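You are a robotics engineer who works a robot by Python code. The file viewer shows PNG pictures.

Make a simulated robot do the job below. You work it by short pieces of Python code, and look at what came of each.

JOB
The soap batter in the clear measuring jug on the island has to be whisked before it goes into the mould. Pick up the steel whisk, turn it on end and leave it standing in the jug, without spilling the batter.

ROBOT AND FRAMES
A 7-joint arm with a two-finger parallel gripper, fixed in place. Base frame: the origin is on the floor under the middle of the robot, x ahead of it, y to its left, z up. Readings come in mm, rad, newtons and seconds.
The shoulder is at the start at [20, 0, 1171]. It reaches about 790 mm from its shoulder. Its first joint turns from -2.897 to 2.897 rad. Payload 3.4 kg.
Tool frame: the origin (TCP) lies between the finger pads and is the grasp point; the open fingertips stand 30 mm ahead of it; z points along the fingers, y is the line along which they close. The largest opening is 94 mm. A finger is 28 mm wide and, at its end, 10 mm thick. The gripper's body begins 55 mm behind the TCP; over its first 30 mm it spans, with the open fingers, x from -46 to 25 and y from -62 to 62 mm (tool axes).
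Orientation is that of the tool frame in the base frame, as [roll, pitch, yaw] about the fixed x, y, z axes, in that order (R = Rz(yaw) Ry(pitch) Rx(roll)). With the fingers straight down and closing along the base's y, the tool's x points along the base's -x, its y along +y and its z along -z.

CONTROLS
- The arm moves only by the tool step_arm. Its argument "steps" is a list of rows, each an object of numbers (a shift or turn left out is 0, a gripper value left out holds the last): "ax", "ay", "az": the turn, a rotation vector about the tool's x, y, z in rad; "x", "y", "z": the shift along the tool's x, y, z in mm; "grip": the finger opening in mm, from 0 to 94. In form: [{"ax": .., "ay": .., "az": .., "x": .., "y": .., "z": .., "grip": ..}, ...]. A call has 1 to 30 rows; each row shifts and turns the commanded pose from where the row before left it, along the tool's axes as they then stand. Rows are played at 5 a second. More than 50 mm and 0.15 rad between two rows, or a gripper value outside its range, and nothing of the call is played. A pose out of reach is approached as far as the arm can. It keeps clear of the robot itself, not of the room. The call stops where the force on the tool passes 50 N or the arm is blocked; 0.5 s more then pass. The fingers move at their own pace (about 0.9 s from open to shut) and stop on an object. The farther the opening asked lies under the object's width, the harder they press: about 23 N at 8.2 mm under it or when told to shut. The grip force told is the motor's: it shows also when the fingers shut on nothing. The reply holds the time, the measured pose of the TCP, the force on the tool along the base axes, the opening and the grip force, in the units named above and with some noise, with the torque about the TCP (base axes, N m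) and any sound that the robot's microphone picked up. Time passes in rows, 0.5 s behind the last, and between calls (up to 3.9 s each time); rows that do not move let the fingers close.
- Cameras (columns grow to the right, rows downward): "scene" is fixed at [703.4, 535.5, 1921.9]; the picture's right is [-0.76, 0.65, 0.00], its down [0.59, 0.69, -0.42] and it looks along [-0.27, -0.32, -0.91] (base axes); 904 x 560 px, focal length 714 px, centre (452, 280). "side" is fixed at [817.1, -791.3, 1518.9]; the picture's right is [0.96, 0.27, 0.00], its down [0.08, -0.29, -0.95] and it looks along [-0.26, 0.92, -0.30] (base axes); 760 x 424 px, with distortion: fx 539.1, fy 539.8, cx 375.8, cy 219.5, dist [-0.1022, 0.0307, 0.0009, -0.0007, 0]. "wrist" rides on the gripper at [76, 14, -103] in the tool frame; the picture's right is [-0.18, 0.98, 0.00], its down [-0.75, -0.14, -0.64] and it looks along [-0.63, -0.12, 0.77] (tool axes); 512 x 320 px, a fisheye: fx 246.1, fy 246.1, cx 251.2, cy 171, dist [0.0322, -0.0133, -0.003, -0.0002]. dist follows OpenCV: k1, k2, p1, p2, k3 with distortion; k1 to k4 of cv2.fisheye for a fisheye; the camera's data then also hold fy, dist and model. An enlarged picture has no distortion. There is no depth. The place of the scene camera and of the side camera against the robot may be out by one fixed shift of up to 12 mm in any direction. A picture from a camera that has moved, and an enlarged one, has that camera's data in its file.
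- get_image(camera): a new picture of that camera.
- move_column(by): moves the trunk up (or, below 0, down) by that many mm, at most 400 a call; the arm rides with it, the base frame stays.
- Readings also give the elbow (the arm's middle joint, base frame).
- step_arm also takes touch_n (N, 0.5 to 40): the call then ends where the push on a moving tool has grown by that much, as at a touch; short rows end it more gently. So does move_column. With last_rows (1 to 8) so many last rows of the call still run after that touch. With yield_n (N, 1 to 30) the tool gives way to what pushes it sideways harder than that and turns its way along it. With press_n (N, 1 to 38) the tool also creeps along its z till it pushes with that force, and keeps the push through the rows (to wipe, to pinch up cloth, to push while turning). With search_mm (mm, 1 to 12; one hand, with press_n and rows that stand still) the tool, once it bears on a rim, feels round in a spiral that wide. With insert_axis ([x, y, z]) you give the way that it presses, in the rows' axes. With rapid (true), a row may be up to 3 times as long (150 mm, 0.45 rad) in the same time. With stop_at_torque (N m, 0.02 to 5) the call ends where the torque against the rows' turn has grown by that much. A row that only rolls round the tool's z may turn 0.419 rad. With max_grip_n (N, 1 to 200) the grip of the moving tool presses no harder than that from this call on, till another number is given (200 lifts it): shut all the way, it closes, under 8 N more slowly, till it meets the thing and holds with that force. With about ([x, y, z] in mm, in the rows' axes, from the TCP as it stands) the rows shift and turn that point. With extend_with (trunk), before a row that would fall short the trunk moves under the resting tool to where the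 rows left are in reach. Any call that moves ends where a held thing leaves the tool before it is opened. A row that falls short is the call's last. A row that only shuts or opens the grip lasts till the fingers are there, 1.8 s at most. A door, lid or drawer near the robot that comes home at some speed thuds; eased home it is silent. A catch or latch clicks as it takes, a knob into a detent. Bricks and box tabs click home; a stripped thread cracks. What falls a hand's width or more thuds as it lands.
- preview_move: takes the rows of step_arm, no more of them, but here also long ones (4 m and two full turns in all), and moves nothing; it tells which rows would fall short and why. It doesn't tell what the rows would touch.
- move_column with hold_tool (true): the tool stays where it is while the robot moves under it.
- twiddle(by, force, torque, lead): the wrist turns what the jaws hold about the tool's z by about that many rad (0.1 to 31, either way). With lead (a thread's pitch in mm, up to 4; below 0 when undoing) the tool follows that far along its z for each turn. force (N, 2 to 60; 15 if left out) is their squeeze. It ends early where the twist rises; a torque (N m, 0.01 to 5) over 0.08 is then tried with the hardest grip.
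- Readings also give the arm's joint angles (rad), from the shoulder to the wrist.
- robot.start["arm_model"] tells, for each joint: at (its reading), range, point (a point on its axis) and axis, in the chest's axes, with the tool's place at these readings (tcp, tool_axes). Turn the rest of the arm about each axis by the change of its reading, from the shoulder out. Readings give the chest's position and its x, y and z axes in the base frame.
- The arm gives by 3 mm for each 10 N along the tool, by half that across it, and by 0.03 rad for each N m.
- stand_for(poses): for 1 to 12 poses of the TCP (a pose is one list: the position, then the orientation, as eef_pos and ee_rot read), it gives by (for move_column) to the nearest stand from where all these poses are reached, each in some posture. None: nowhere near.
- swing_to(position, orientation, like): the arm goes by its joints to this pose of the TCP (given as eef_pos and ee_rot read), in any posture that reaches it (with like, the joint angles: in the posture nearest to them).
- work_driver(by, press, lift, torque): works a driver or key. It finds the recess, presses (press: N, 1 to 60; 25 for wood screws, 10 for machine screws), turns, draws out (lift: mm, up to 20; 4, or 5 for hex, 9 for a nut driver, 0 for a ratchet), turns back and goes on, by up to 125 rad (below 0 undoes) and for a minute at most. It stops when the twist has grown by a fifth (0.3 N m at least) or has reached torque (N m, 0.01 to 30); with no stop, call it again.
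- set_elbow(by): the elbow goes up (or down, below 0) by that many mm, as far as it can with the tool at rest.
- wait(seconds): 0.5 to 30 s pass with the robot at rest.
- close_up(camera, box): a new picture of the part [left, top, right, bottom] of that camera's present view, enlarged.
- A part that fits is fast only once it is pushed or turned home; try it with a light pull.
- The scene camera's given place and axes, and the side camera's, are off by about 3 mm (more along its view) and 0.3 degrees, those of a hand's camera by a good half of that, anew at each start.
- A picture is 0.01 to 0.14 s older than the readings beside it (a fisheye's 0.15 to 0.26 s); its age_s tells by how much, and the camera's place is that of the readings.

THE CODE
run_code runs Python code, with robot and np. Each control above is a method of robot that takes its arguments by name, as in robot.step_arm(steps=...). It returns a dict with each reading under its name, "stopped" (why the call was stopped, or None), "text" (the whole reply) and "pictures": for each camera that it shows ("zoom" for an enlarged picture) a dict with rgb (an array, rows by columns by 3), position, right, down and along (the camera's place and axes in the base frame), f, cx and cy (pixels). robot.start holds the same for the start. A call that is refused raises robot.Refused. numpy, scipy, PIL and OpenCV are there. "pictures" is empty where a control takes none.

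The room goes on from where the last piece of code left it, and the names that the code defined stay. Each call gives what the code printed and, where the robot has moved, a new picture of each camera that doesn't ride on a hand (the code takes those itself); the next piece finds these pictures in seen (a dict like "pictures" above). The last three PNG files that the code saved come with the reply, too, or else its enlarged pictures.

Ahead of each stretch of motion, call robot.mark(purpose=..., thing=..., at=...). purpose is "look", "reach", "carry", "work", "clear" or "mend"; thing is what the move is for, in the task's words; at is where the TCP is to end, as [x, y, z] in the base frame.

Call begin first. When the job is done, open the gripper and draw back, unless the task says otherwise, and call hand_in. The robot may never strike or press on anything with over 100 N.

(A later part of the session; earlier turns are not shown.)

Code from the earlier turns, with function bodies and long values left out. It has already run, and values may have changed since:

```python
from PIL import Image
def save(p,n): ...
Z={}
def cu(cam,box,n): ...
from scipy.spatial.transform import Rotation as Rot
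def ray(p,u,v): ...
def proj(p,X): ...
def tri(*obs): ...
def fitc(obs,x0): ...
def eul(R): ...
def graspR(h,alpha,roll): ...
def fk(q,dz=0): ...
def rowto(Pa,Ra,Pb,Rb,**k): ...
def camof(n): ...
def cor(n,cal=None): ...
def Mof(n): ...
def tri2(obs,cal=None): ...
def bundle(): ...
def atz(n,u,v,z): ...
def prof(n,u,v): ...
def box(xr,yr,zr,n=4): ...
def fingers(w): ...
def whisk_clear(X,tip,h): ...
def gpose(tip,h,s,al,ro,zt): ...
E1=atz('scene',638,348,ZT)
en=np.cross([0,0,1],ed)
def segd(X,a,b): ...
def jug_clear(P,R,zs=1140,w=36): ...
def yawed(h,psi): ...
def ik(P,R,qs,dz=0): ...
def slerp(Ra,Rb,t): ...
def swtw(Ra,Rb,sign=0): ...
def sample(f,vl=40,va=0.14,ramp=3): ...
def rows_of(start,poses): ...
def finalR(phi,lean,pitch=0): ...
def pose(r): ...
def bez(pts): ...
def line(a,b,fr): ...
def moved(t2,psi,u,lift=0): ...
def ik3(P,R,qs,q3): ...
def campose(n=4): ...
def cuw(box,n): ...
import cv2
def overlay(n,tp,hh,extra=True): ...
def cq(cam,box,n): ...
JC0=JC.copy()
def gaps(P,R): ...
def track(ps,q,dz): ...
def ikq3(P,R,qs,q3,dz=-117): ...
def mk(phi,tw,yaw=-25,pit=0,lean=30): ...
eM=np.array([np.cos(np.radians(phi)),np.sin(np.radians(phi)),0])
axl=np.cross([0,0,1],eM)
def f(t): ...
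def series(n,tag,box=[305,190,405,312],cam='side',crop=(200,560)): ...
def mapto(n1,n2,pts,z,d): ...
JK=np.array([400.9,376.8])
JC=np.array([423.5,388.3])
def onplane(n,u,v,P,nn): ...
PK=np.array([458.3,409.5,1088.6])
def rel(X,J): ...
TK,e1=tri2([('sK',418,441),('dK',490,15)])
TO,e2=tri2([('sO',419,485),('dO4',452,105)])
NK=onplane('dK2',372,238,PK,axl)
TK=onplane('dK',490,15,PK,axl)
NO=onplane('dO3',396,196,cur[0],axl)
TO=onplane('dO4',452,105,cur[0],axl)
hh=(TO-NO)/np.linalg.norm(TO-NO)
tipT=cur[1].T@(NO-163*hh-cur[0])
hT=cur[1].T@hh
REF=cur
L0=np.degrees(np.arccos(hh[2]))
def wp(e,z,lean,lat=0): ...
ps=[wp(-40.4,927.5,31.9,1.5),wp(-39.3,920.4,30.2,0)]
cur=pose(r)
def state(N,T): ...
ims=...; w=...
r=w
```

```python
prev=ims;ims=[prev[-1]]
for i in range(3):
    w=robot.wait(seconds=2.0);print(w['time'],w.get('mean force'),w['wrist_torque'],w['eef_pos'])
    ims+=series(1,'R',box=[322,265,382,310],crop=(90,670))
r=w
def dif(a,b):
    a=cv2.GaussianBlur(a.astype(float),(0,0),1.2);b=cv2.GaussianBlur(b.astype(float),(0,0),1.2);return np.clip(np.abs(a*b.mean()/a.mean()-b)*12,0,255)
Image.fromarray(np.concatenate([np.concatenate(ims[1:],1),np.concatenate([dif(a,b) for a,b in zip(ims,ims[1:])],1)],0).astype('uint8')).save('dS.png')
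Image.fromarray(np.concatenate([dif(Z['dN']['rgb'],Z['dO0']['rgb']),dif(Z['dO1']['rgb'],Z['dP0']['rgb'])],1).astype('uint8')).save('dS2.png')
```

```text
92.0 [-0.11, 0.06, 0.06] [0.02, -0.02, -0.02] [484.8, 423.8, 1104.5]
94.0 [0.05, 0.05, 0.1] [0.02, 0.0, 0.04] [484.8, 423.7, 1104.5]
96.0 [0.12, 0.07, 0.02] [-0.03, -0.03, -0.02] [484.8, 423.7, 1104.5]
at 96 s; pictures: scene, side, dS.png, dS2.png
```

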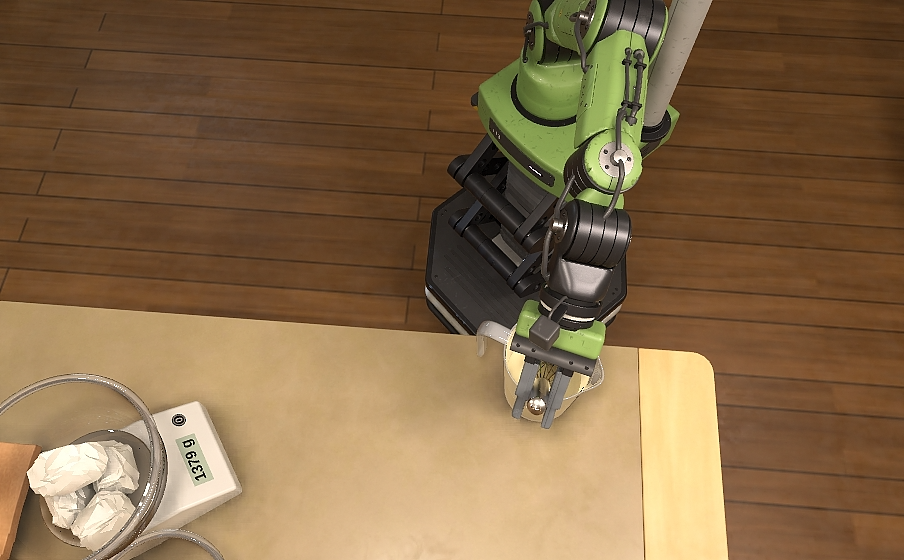

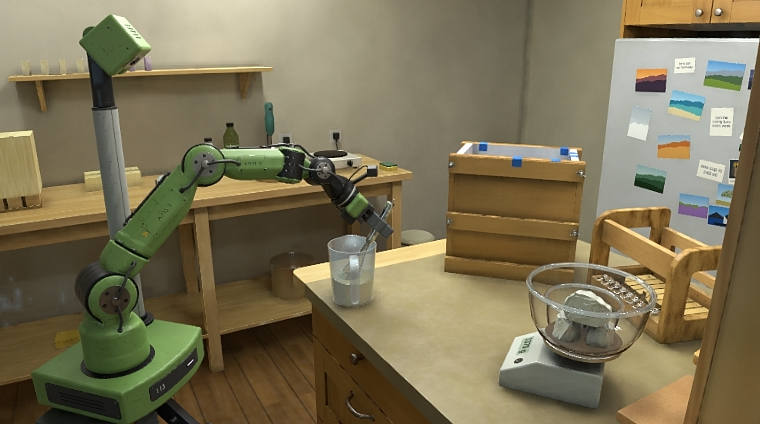

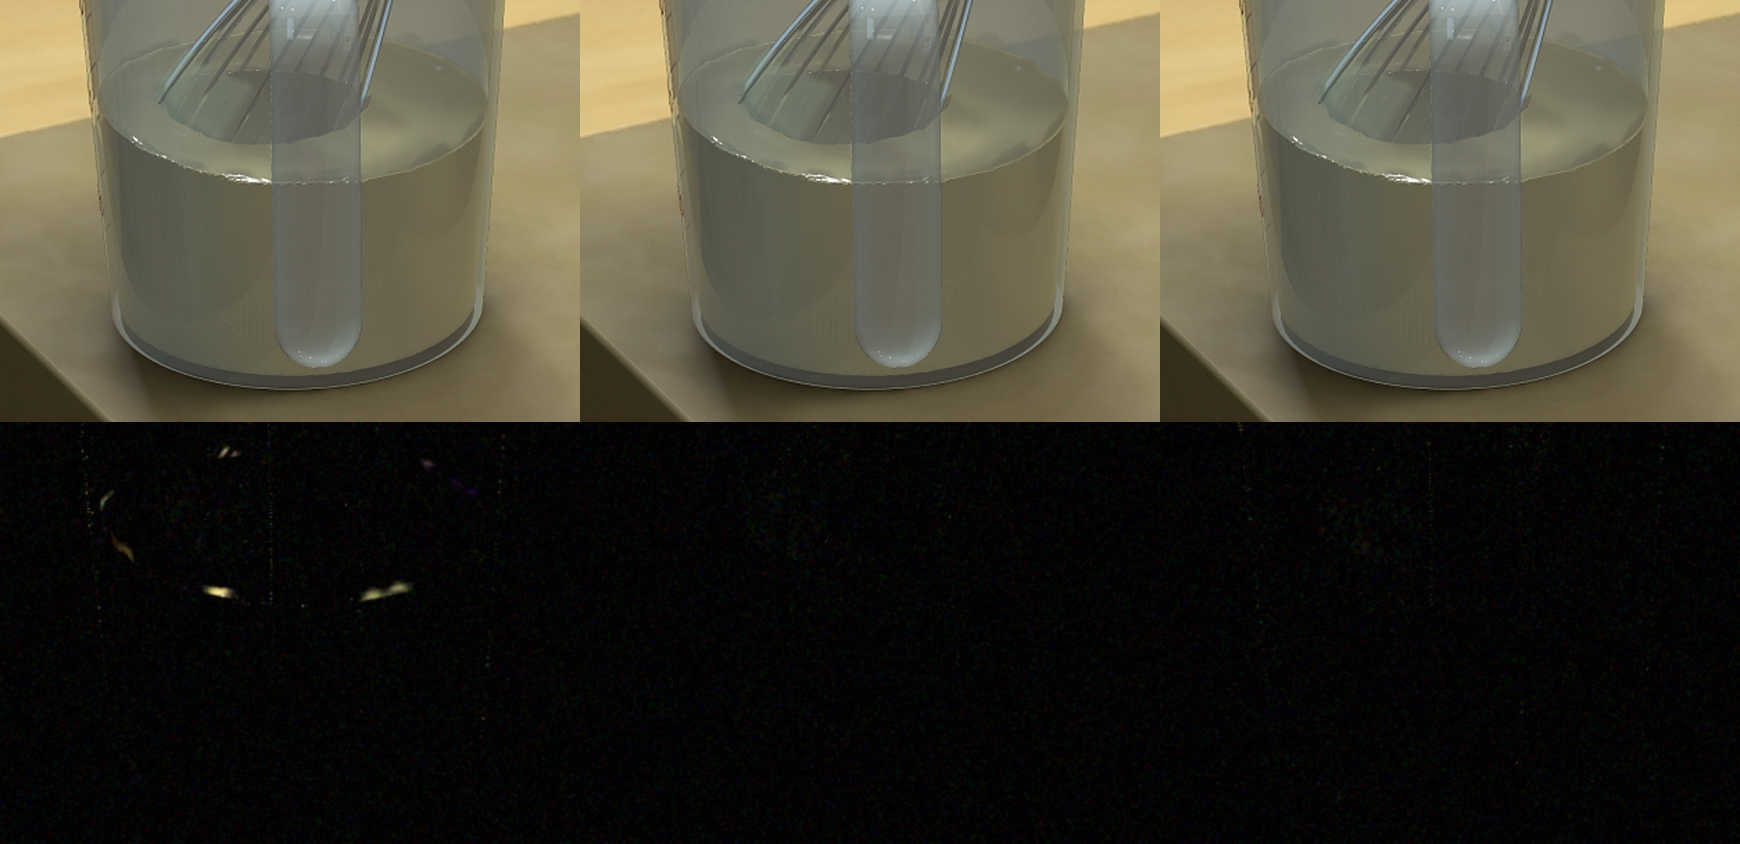

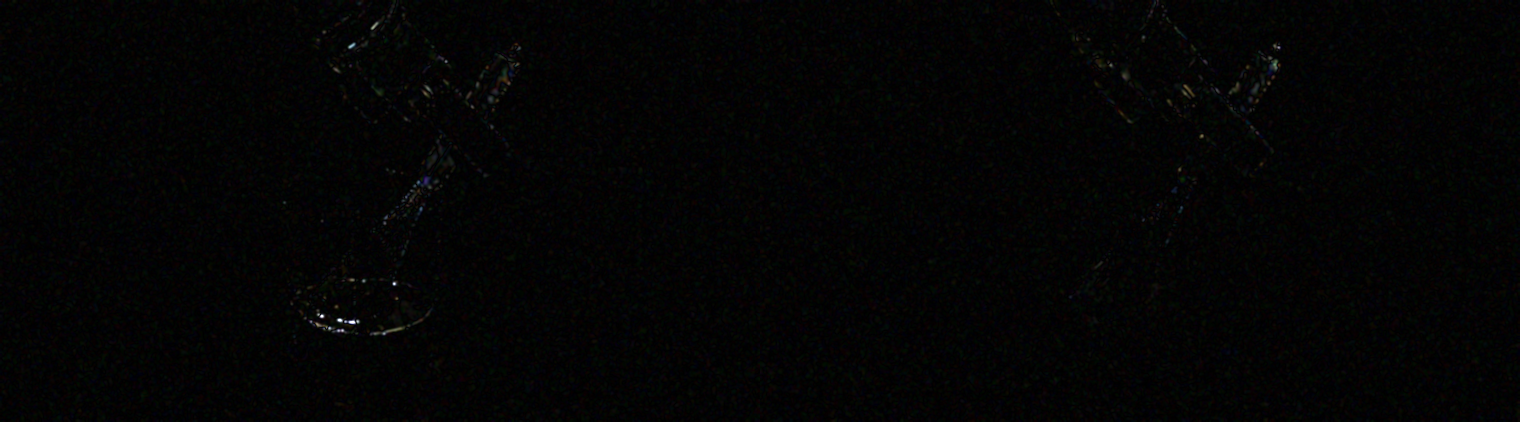

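```python
robot.mark(purpose='clear',thing='steel whisk',at=[float(v) for v in cur[0]])
BX=[315,190,410,310]
a=cq('side',BX,'dT0')['rgb']
r=robot.step_arm(steps=[{}]*2,max_grip_n=3);print(r['time'],r['gripper_width'],r['grip_force'],r.get('mean force'),r['wrist_torque'],r['stopped'])
b=cq('side',BX,'dT1')['rgb']
r=robot.step_arm(steps=[{}]*4,max_grip_n=1);print(r['text'])
c=cq('side',BX,'dT2')['rgb']
Image.fromarray(np.concatenate([x[:,220:560] for x in(a,c,dif(a,b),dif(b,c))],1).astype('uint8')).save('dT.png')
cu('side',[345,222,395,262],'dT3');cu('side',[365,192,415,232],'dT4')
```

```text
96.7 24.8 2.8 [0.44, 0.06, -0.06] [0.01, 0.0, -0.04] None
time: 97.5
eef_pos: [485.4, 423.9, 1104.9]
ee_rot: [-3.14, -0.801, 0.519]
force: [-0.1, -0.1, 0.1]
mean force: [-0.05, -0.14, 0.16]
wrist_torque: [0.01, -0.03, -0.03]
gripper_width: 25.1
grip_force: 2.3
joint angles: [-1.002, 0.691, -0.396, 1.18, -0.063, 0.52, -2.812]
elbow: [154.6, 184.4, 1280.4]
joints allow a turn about the tool's z of: [6.283, -1.571]
trunk travel left (down, up): [-173.0, 213.0]
chest position: [1.4, 1.5, 1053.5]
chest axes: [[1.0, 0.0, -0.0014], [0.0, 1.0, -0.0021], [0.0014, 0.0021, 1.0]]
dT3 (422, 760, 3) {'position': array([ 817.1, -791.3, 1518.9]), 'right': array([0.962, 0.274, 0.   ]), 'down': array([ 0.082, -0.287, -0.954]), 'along': array([-0.262,  0.918, -0.299]), 'f': 5687.1, 'cx': 441.5, 'cy': -26.4, 'age_s': 0.047}
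dT4 (422, 760, 3) {'position': array([ 817.1, -791.3, 1518.9]), 'right': array([0.962, 0.274, 0.   ]), 'down': array([ 0.082, -0.287, -0.954]), 'along': array([-0.262,  0.918, -0.299]), 'f': 5687.1, 'cx': 229.8, 'cy': 289.7, 'age_s': 0.047}
at 98 s; pictures: scene, side, dT.png, dT3.png, dT4.png
```

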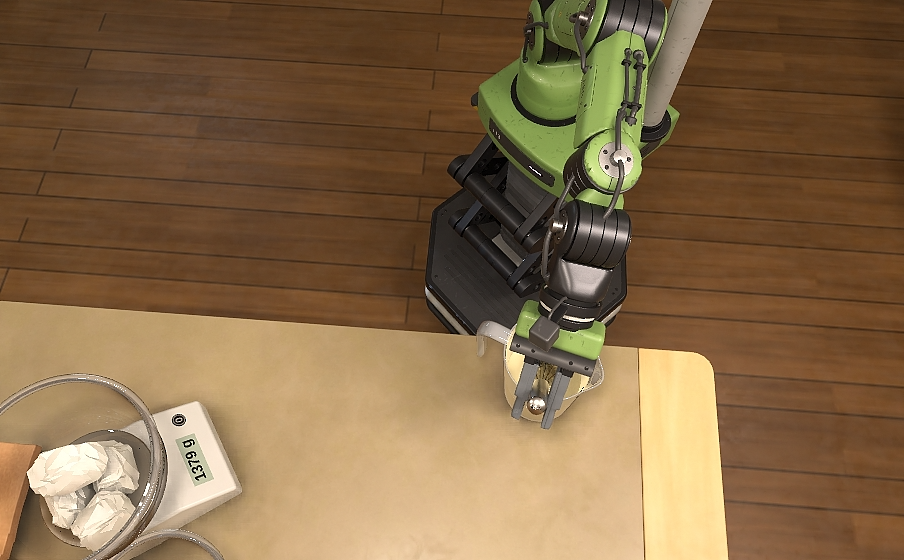

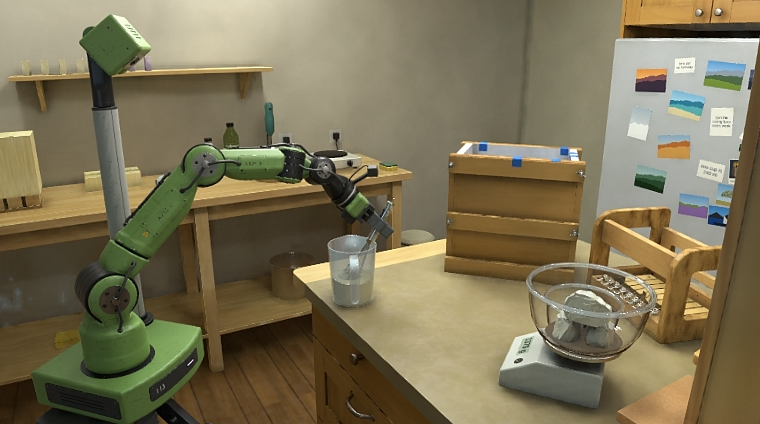

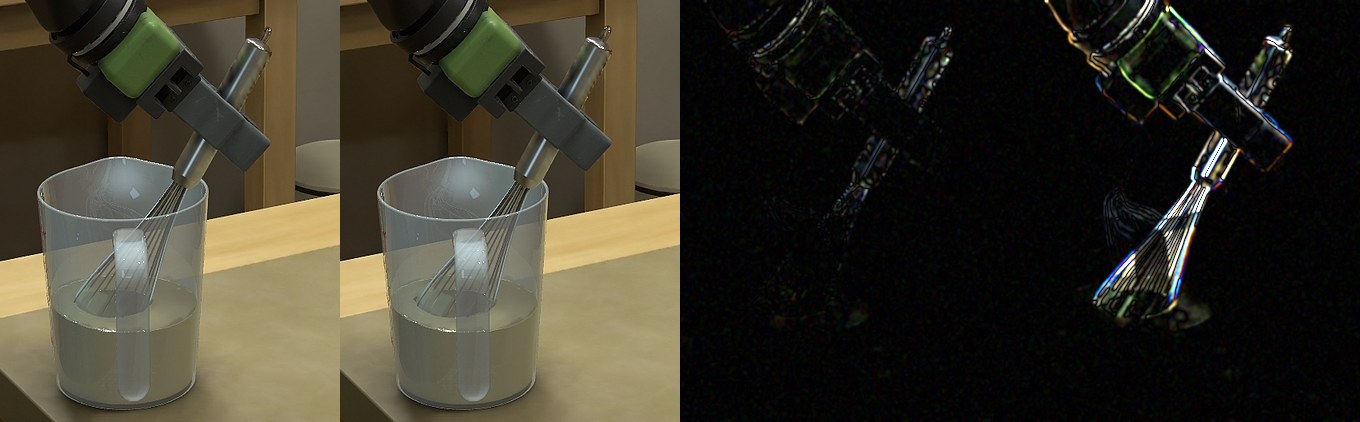

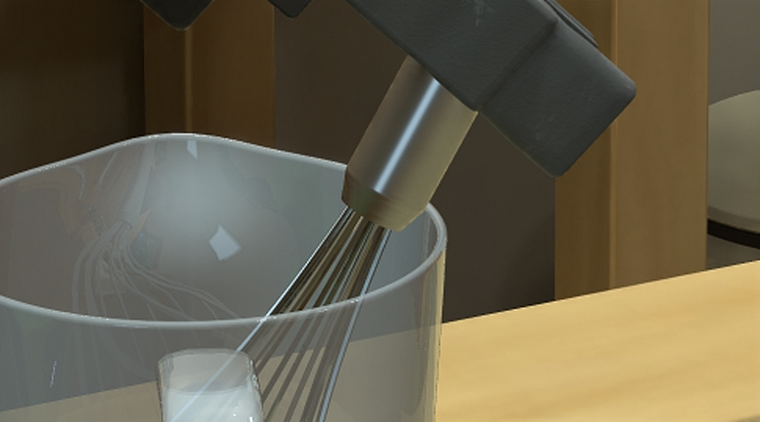

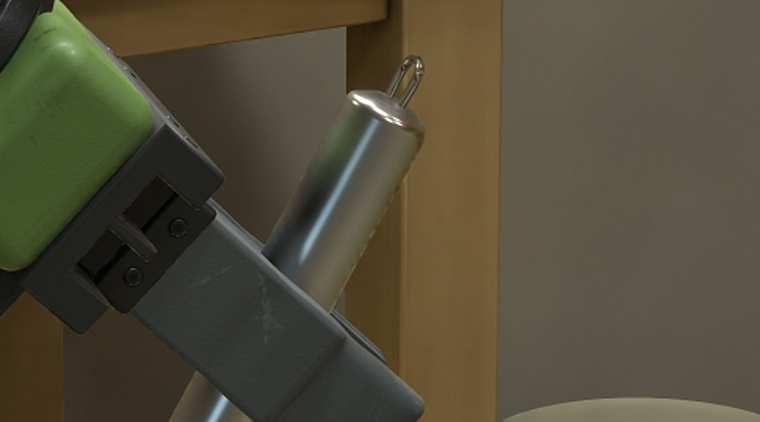

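```python
def gray(a): return cv2.cvtColor(a.astype('uint8'),cv2.COLOR_RGB2GRAY).astype('float32')
def shift(ref,im,rc,m=40):
    r0,r1,c0,c1=rc;T=gray(ref)[r0:r1,c0:c1];ra=max(0,r0-m//2);S=gray(im)[ra:r1+m//2,c0-m:c1+m]
    M=cv2.matchTemplate(S,T,cv2.TM_CCOEFF_NORMED);j,i=np.unravel_index(M.argmax(),M.shape);di=0
    if 0<i<M.shape[1]-1: di=.5*(M[j,i-1]-M[j,i+1])/(M[j,i-1]-2*M[j,i]+M[j,i+1])
    return round(float(i+di-m)*.7,2),round(float(j+ra-r0)*.7,1)
JB=(222,275,325,375);WB=(22,75,450,500)
ref=cq('side',BX,'dU0')['rgb'];print(shift(ref,Z['dO2']['rgb'],JB),shift(ref,Z['dO2']['rgb'],WB))
robot.mark(purpose='clear',thing='steel whisk',at=[float(v) for v in cur[0]])
r=robot.step_arm(steps=[dict(grip=28.5)]);print(r['text'])
ims=[]
for i in range(8):
    im=cq('side',BX,'dU1')['rgb'];ims.append(im);s=shift(ref,im,JB);print(s,shift(ref,im,WB))
    if abs(s[0])>8:
        robot.mark(purpose='mend',thing='steel whisk',at=[float(v) for v in cur[0]+12*eM])
        d=cur[1].T@(6*eM);r=robot.step_arm(steps=[dict(x=float(d[0]),z=float(d[2])+3)]*2+[dict(grip=0)],max_grip_n=12);print(r['text']);break
    w=robot.wait(seconds=.5);print(w['time'],w.get('mean force'),end=' ')
cur=pose(r)
Image.fromarray(np.concatenate([x[:,220:560] for x in(ims[0],dif(ref,ims[0]),ims[-1],dif(ims[max(0,len(ims)-2)],ims[-1]))],1).astype('uint8')).save('dU.png')
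cu('side',BX,'dU2');cu('scene',[445,290,640,440],'sU')
```

```text
(-0.01, 0.0) (13.21, 0.0)
time: 99.4
eef_pos: [483.3, 423.0, 1104.3]
ee_rot: [-3.135, -0.802, 0.516]
force: [0.3, 0.8, 0.4]
mean force: [-0.1, 0.07, -0.21]
wrist_torque: [0.03, 0.01, 0.0]
gripper_width: 26.4
grip_force: 0.1
joint angles: [-1.005, 0.686, -0.398, 1.189, -0.063, 0.513, -2.812]
elbow: [156.5, 185.3, 1282.3]
joints allow a turn about the tool's z of: [6.283, -1.571]
trunk travel left (down, up): [-173.0, 213.0]
chest position: [1.3, 1.4, 1053.5]
chest axes: [[1.0, 0.0, -0.0013], [0.0, 1.0, -0.002], [0.0013, 0.002, 1.0]]
(-0.07, 0.0) (2.28, 3.5)
99.9 [-0.21, 0.06, -0.03] (-0.07, 0.0) (2.28, 3.5)
100.4 [0.0, -0.05, 0.15] (-0.06, 0.0) (2.29, 3.5)
100.9 [0.0, 0.03, -0.05] (-0.12, 0.0) (2.19, 3.5)
101.4 [0.11, 0.09, 0.37] (-0.12, 0.0) (2.19, 3.5)
101.9 [0.14, 0.35, -0.11] (-0.12, 0.0) (2.19, 3.5)
102.4 [0.06, 0.36, 0.03] (-0.12, 0.0) (2.19, 3.5)
102.9 [0.15, 0.52, 0.39] (-0.12, 0.0) (2.19, 3.5)
103.4 [0.04, 0.63, -0.09] dU2 (422, 760, 3) {'position': array([ 817.1, -791.3, 1518.9]), 'right': array([0.962, 0.274, 0.   ]), 'down': array([ 0.082, -0.287, -0.954]), 'along': array([-0.262,  0.918, -0.299]), 'f': 1890.1, 'cx': 426.7, 'cy': 103.4, 'age_s': 0.021}
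sU (560, 904, 3) {'position': array([ 703.4,  535.5, 1921.9]), 'right': array([-0.761,  0.649,  0.   ]), 'down': array([ 0.588,  0.69 , -0.423]), 'along': array([-0.275, -0.322, -0.906]), 'f': 2664.6, 'cx': 114.1, 'cy': -37.3, 'age_s': 0.037}
at 103 s; pictures: scene, side, dU.png, dU2.png, sU.png
```

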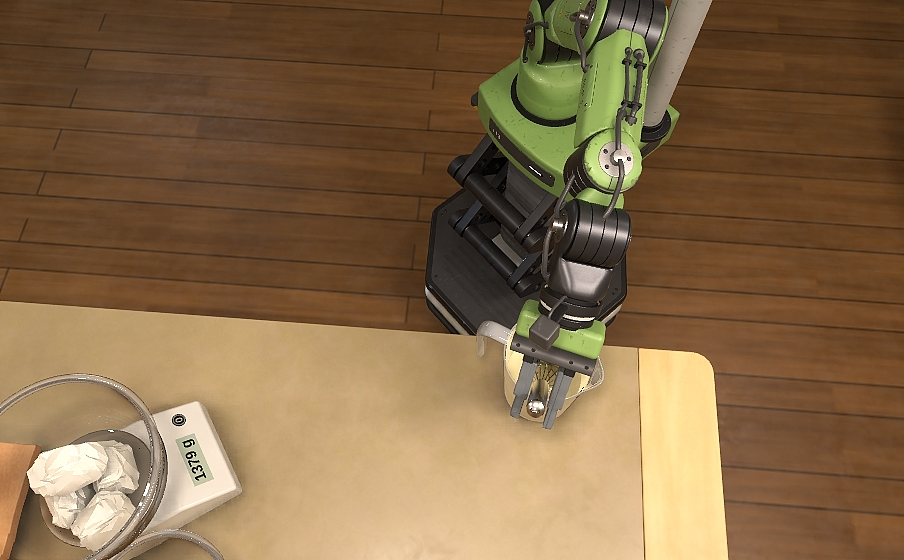

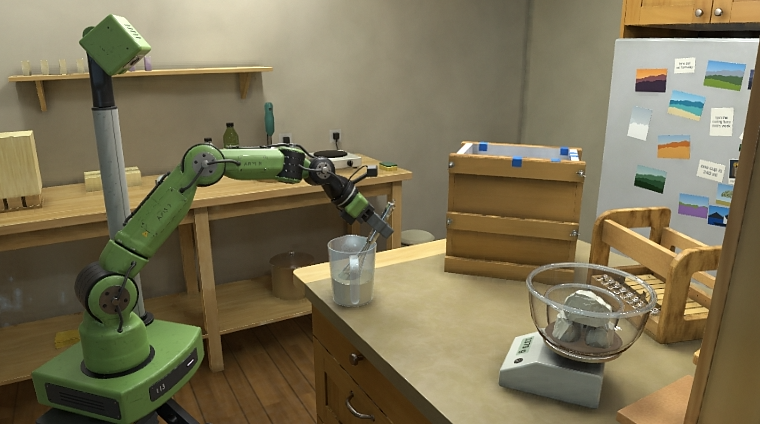

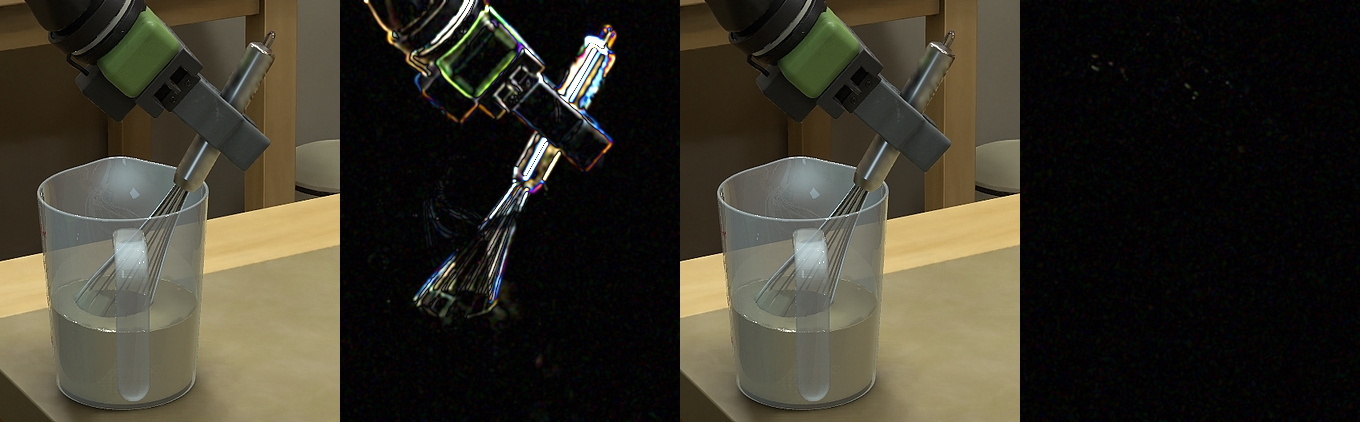

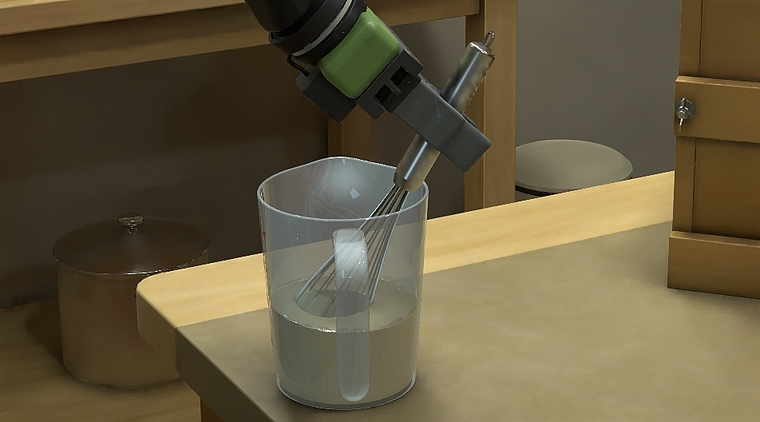

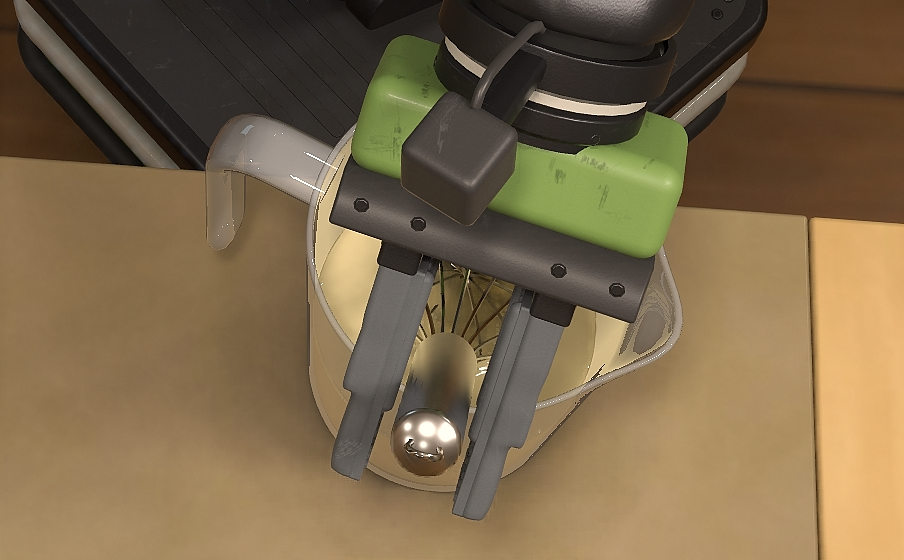

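```python
print(w['text'])
cu('scene',[490,365,580,435],'sV');cuw([150,20,350,230],'wV');cu('side',[345,222,395,262],'dV3')
```

```text
time: 103.4
eef_pos: [483.3, 423.5, 1103.2]
ee_rot: [-3.138, -0.804, 0.517]
force: [-0.2, 0.6, 0.4]
mean force: [0.04, 0.63, -0.09]
wrist_torque: [-0.02, -0.02, 0.03]
gripper_width: 28.2
grip_force: 0.1
joint angles: [-1.005, 0.688, -0.398, 1.19, -0.063, 0.51, -2.81]
elbow: [155.1, 185.6, 1283.6]
trunk travel left (down, up): [-173.0, 213.0]
chest position: [1.4, 1.5, 1053.5]
chest axes: [[1.0, 0.0, -0.0013], [0.0, 1.0, -0.002], [0.0013, 0.002, 1.0]]
sV (560, 904, 3) {'position': array([ 703.4,  535.5, 1921.9]), 'right': array([-0.761,  0.649,  0.   ]), 'down': array([ 0.588,  0.69 , -0.423]), 'along': array([-0.275, -0.322, -0.906]), 'f': 5709.8, 'cx': -212.0, 'cy': -680.0, 'age_s': 0.037}
wV (512, 512, 3) {'position': array([ 472.9,  400.4, 1229.7]), 'right': array([ 0.378, -0.916, -0.137]), 'down': array([-0.925, -0.367, -0.098]), 'along': array([ 0.039,  0.163, -0.986]), 'f': 512.1, 'cx': 259.3, 'cy': 379.9, 'age_s': 0.184}
dV3 (422, 760, 3) {'position': array([ 817.1, -791.3, 1518.9]), 'right': array([0.962, 0.274, 0.   ]), 'down': array([ 0.082, -0.287, -0.954]), 'along': array([-0.262,  0.918, -0.299]), 'f': 5687.1, 'cx': 441.5, 'cy': -26.4, 'age_s': 0.021}
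at 103 s; pictures: sV.png, wV.png, dV3.png
```

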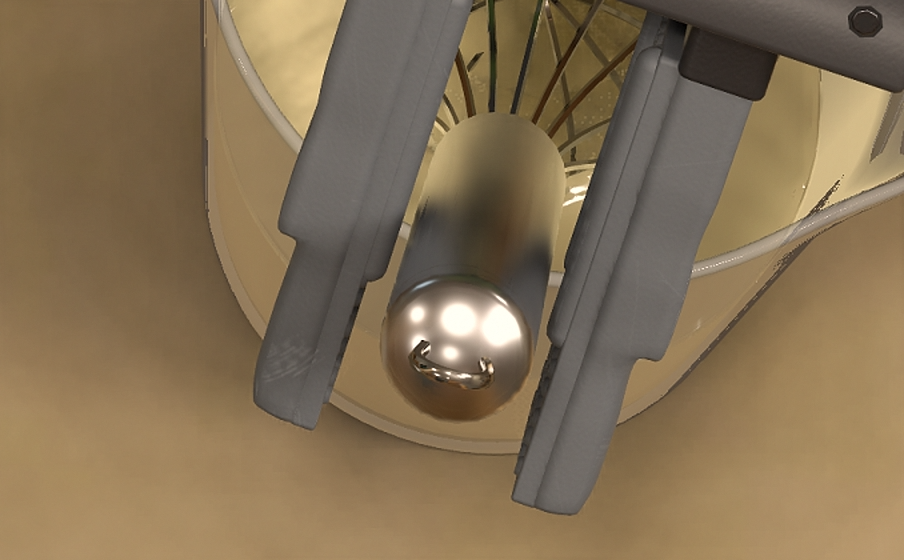

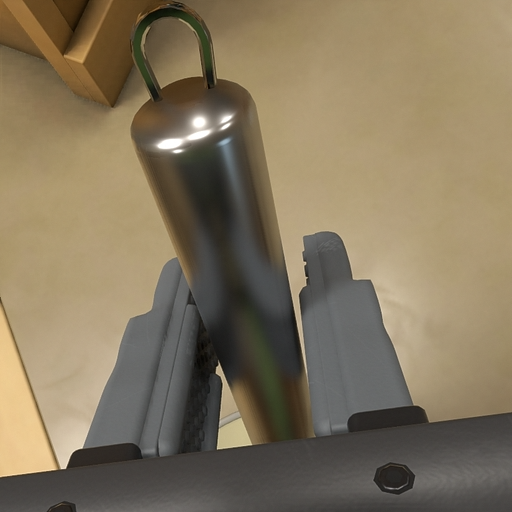

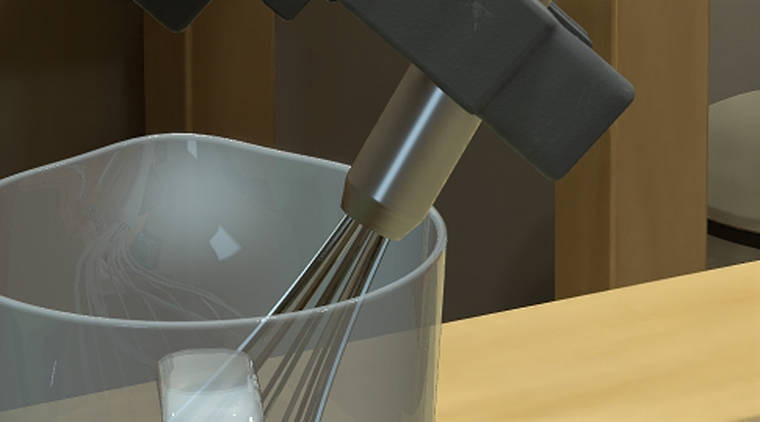

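```python
cur=pose(w);ref=cq('side',BX,'dW0')['rgb']
END=cur[0]-150*cur[1][:,2]
print(robot.preview_move(steps=[dict(z=-25)]*6)['text'])
robot.mark(purpose='clear',thing='steel whisk',at=[float(v) for v in END])
r=robot.step_arm(steps=[dict(grip=40)]+[dict(z=-v) for v in [1.5,2.5]+[3.5]*14]);print(r['text']);cur=pose(r)
im=cq('side',BX,'dW1')['rgb'];print(shift(ref,im,JB),shift(ref,im,WB))
Image.fromarray(np.concatenate([x[:,220:560] for x in(ref,im,dif(ref,im))],1).astype('uint8')).save('dW.png')
```

```text
every row is in reach
time: 107.6
eef_pos: [452.2, 404.2, 1141.4]
ee_rot: [-3.136, -0.803, 0.518]
force: [-0.4, 0.8, 0.3]
wrist_torque: [-0.03, 0.0, 0.0]
gripper_width: 40.6
grip_force: 0.0
joint angles: [-1.08, 0.545, -0.435, 1.311, -0.031, 0.539, -2.84]
elbow: [123.0, 162.8, 1310.1]
joints allow a turn about the tool's z of: [6.283, -1.047]
trunk travel left (down, up): [-173.0, 213.0]
chest position: [1.1, 1.3, 1053.5]
chest axes: [[1.0, 0.0, -0.001], [0.0, 1.0, -0.0019], [0.001, 0.0019, 1.0]]
(-0.01, 0.0) (-0.0, 0.0)
at 108 s; pictures: scene, side, dW.png
```

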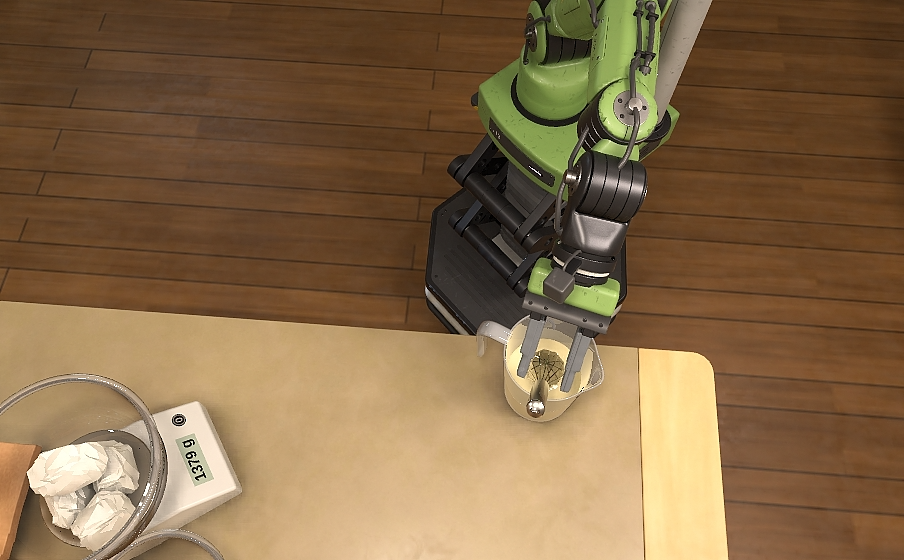

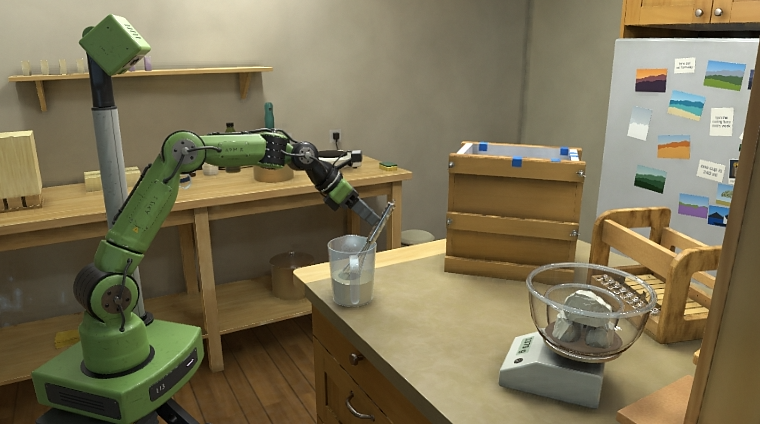

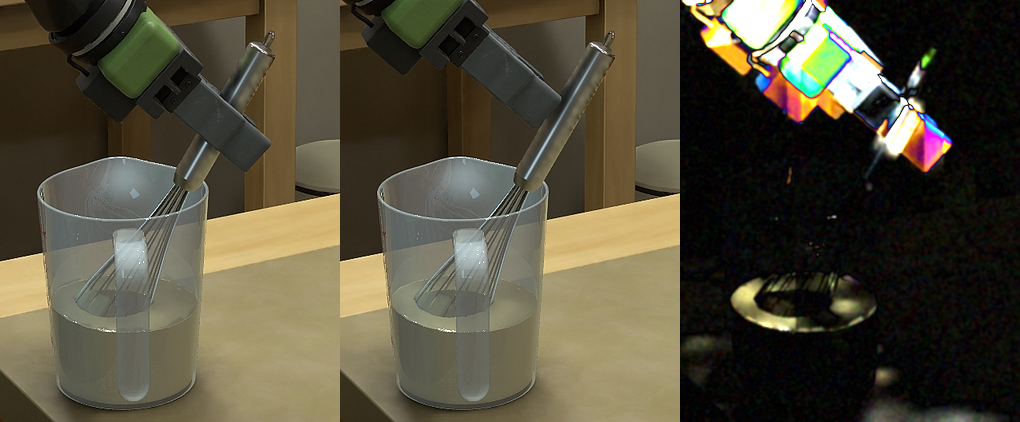

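```python
rows=[dict(z=-v) for v in [3.5,4,5,6,8,10,13,16,16,14,10,5]];rows[7]['grip']=94
pv=robot.preview_move(steps=rows)['text'];print(pv);assert pv.startswith('every')
robot.mark(purpose='clear',thing='steel whisk',at=[float(v) for v in cur[0]-110.5*cur[1][:,2]])
r=robot.step_arm(steps=rows,max_grip_n=200);print(r['text']);cur=pose(r)
a=cq('side',BX,'dX0')['rgb'];print(shift(ref,a,JB),shift(ref,a,WB))
w=robot.wait(seconds=3)
b=cq('side',BX,'dX1')['rgb'];print(shift(ref,b,JB),shift(ref,b,WB))
Image.fromarray(np.concatenate([x[:,200:560] for x in(a,b,dif(a,b))],1).astype('uint8')).save('dX.png')
cu('scene',[430,290,670,450],'sX');cu('side',[250,190,480,420],'dX2')
state(onplane('dV3',371,221,np.r_[JC,0],axl),onplane('dU2',481,47,np.r_[JC,0],axl));print('jug moved',np.linalg.norm(JC-JC0),'edge',(np.r_[JC,916]-E1)@en)
```

```text
every row is in reach
time: 110.4
eef_pos: [382.7, 364.5, 1216.3]
ee_rot: [-3.136, -0.803, 0.52]
force: [0.7, -0.7, 0.1]
wrist_torque: [0.02, 0.02, 0.02]
gripper_width: 93.7
grip_force: 0.1
joint angles: [-1.29, 0.274, -0.497, 1.447, 0.14, 0.677, -2.934]
elbow: [70.5, 107.8, 1355.2]
joints allow a turn about the tool's z of: [6.283, -0.873]
trunk travel left (down, up): [-173.0, 213.0]
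chest position: [0.9, 1.1, 1053.5]
chest axes: [[1.0, 0.0, -0.0008], [0.0, 1.0, -0.0017], [0.0008, 0.0017, 1.0]]
(-0.01, 0.0) (-0.0, 0.0)
(-0.01, 0.0) (-0.0, 0.0)
sX (560, 904, 3) {'position': array([ 703.4,  535.5, 1921.9]), 'right': array([-0.761,  0.649,  0.   ]), 'down': array([ 0.588,  0.69 , -0.423]), 'along': array([-0.275, -0.322, -0.906]), 'f': 2498.0, 'cx': 109.0, 'cy': -35.0, 'age_s': 0.053}
dX2 (422, 760, 3) {'position': array([ 817.1, -791.3, 1518.9]), 'right': array([0.962, 0.274, 0.   ]), 'down': array([ 0.082, -0.287, -0.954]), 'along': array([-0.262,  0.918, -0.299]), 'f': 973.6, 'cx': 399.8, 'cy': 53.4, 'age_s': 0.037}
neck [  43.199    0.    1059.42 ] top [  99.28    -0.    1157.136] 112.7 lean 29.9 tip [-37.936   0.    918.048]
jug moved 29.074559325981195 edge 72.40204628308511
at 113 s; pictures: scene, side, dX.png, sX.png, dX2.png
```

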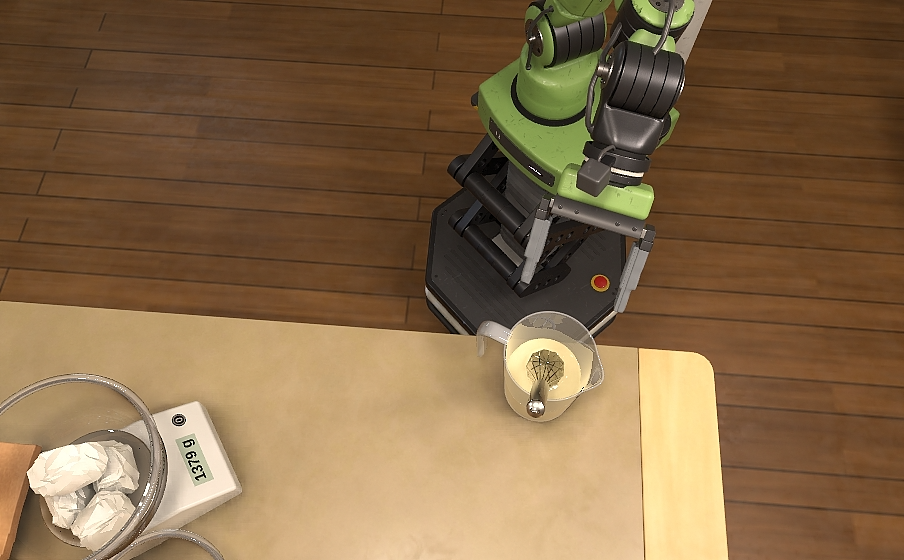

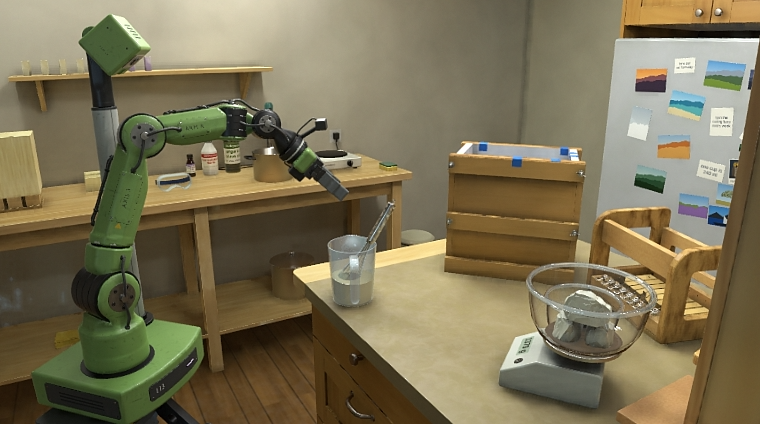

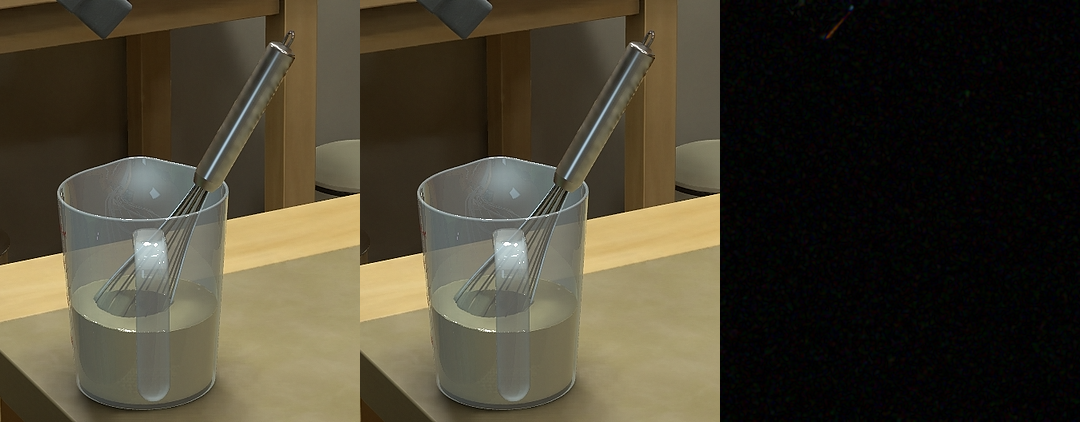

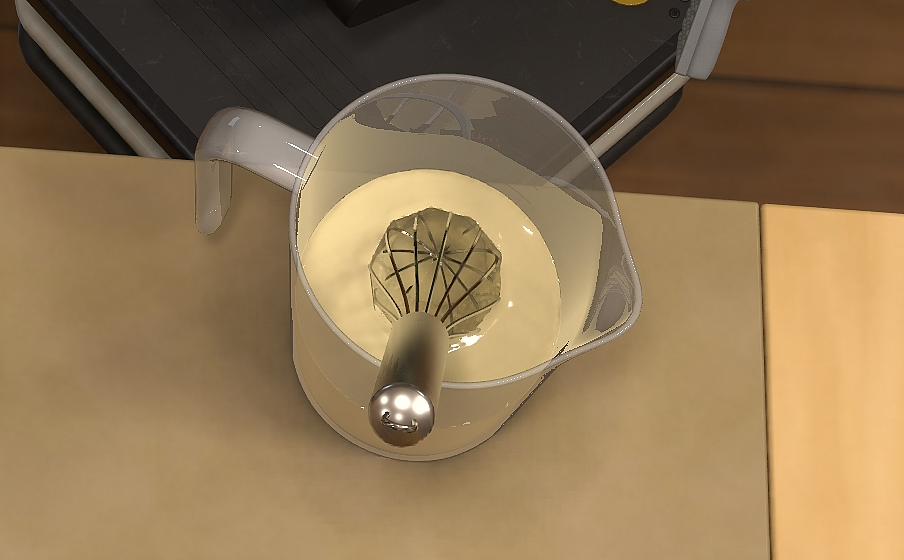

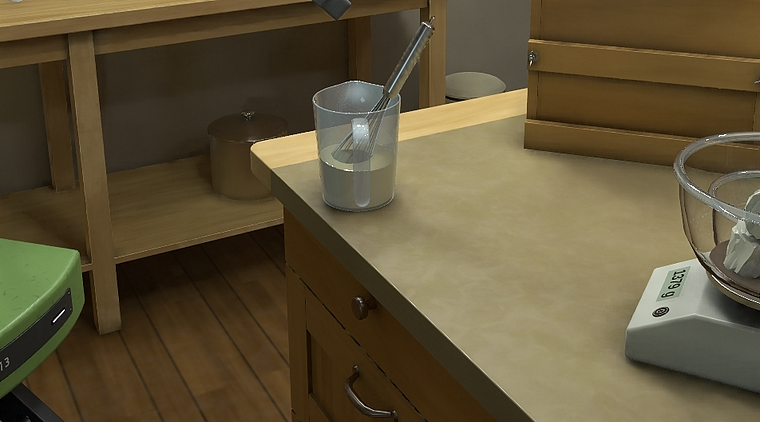

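Request:
hand_in()

```text
Handed in.
```

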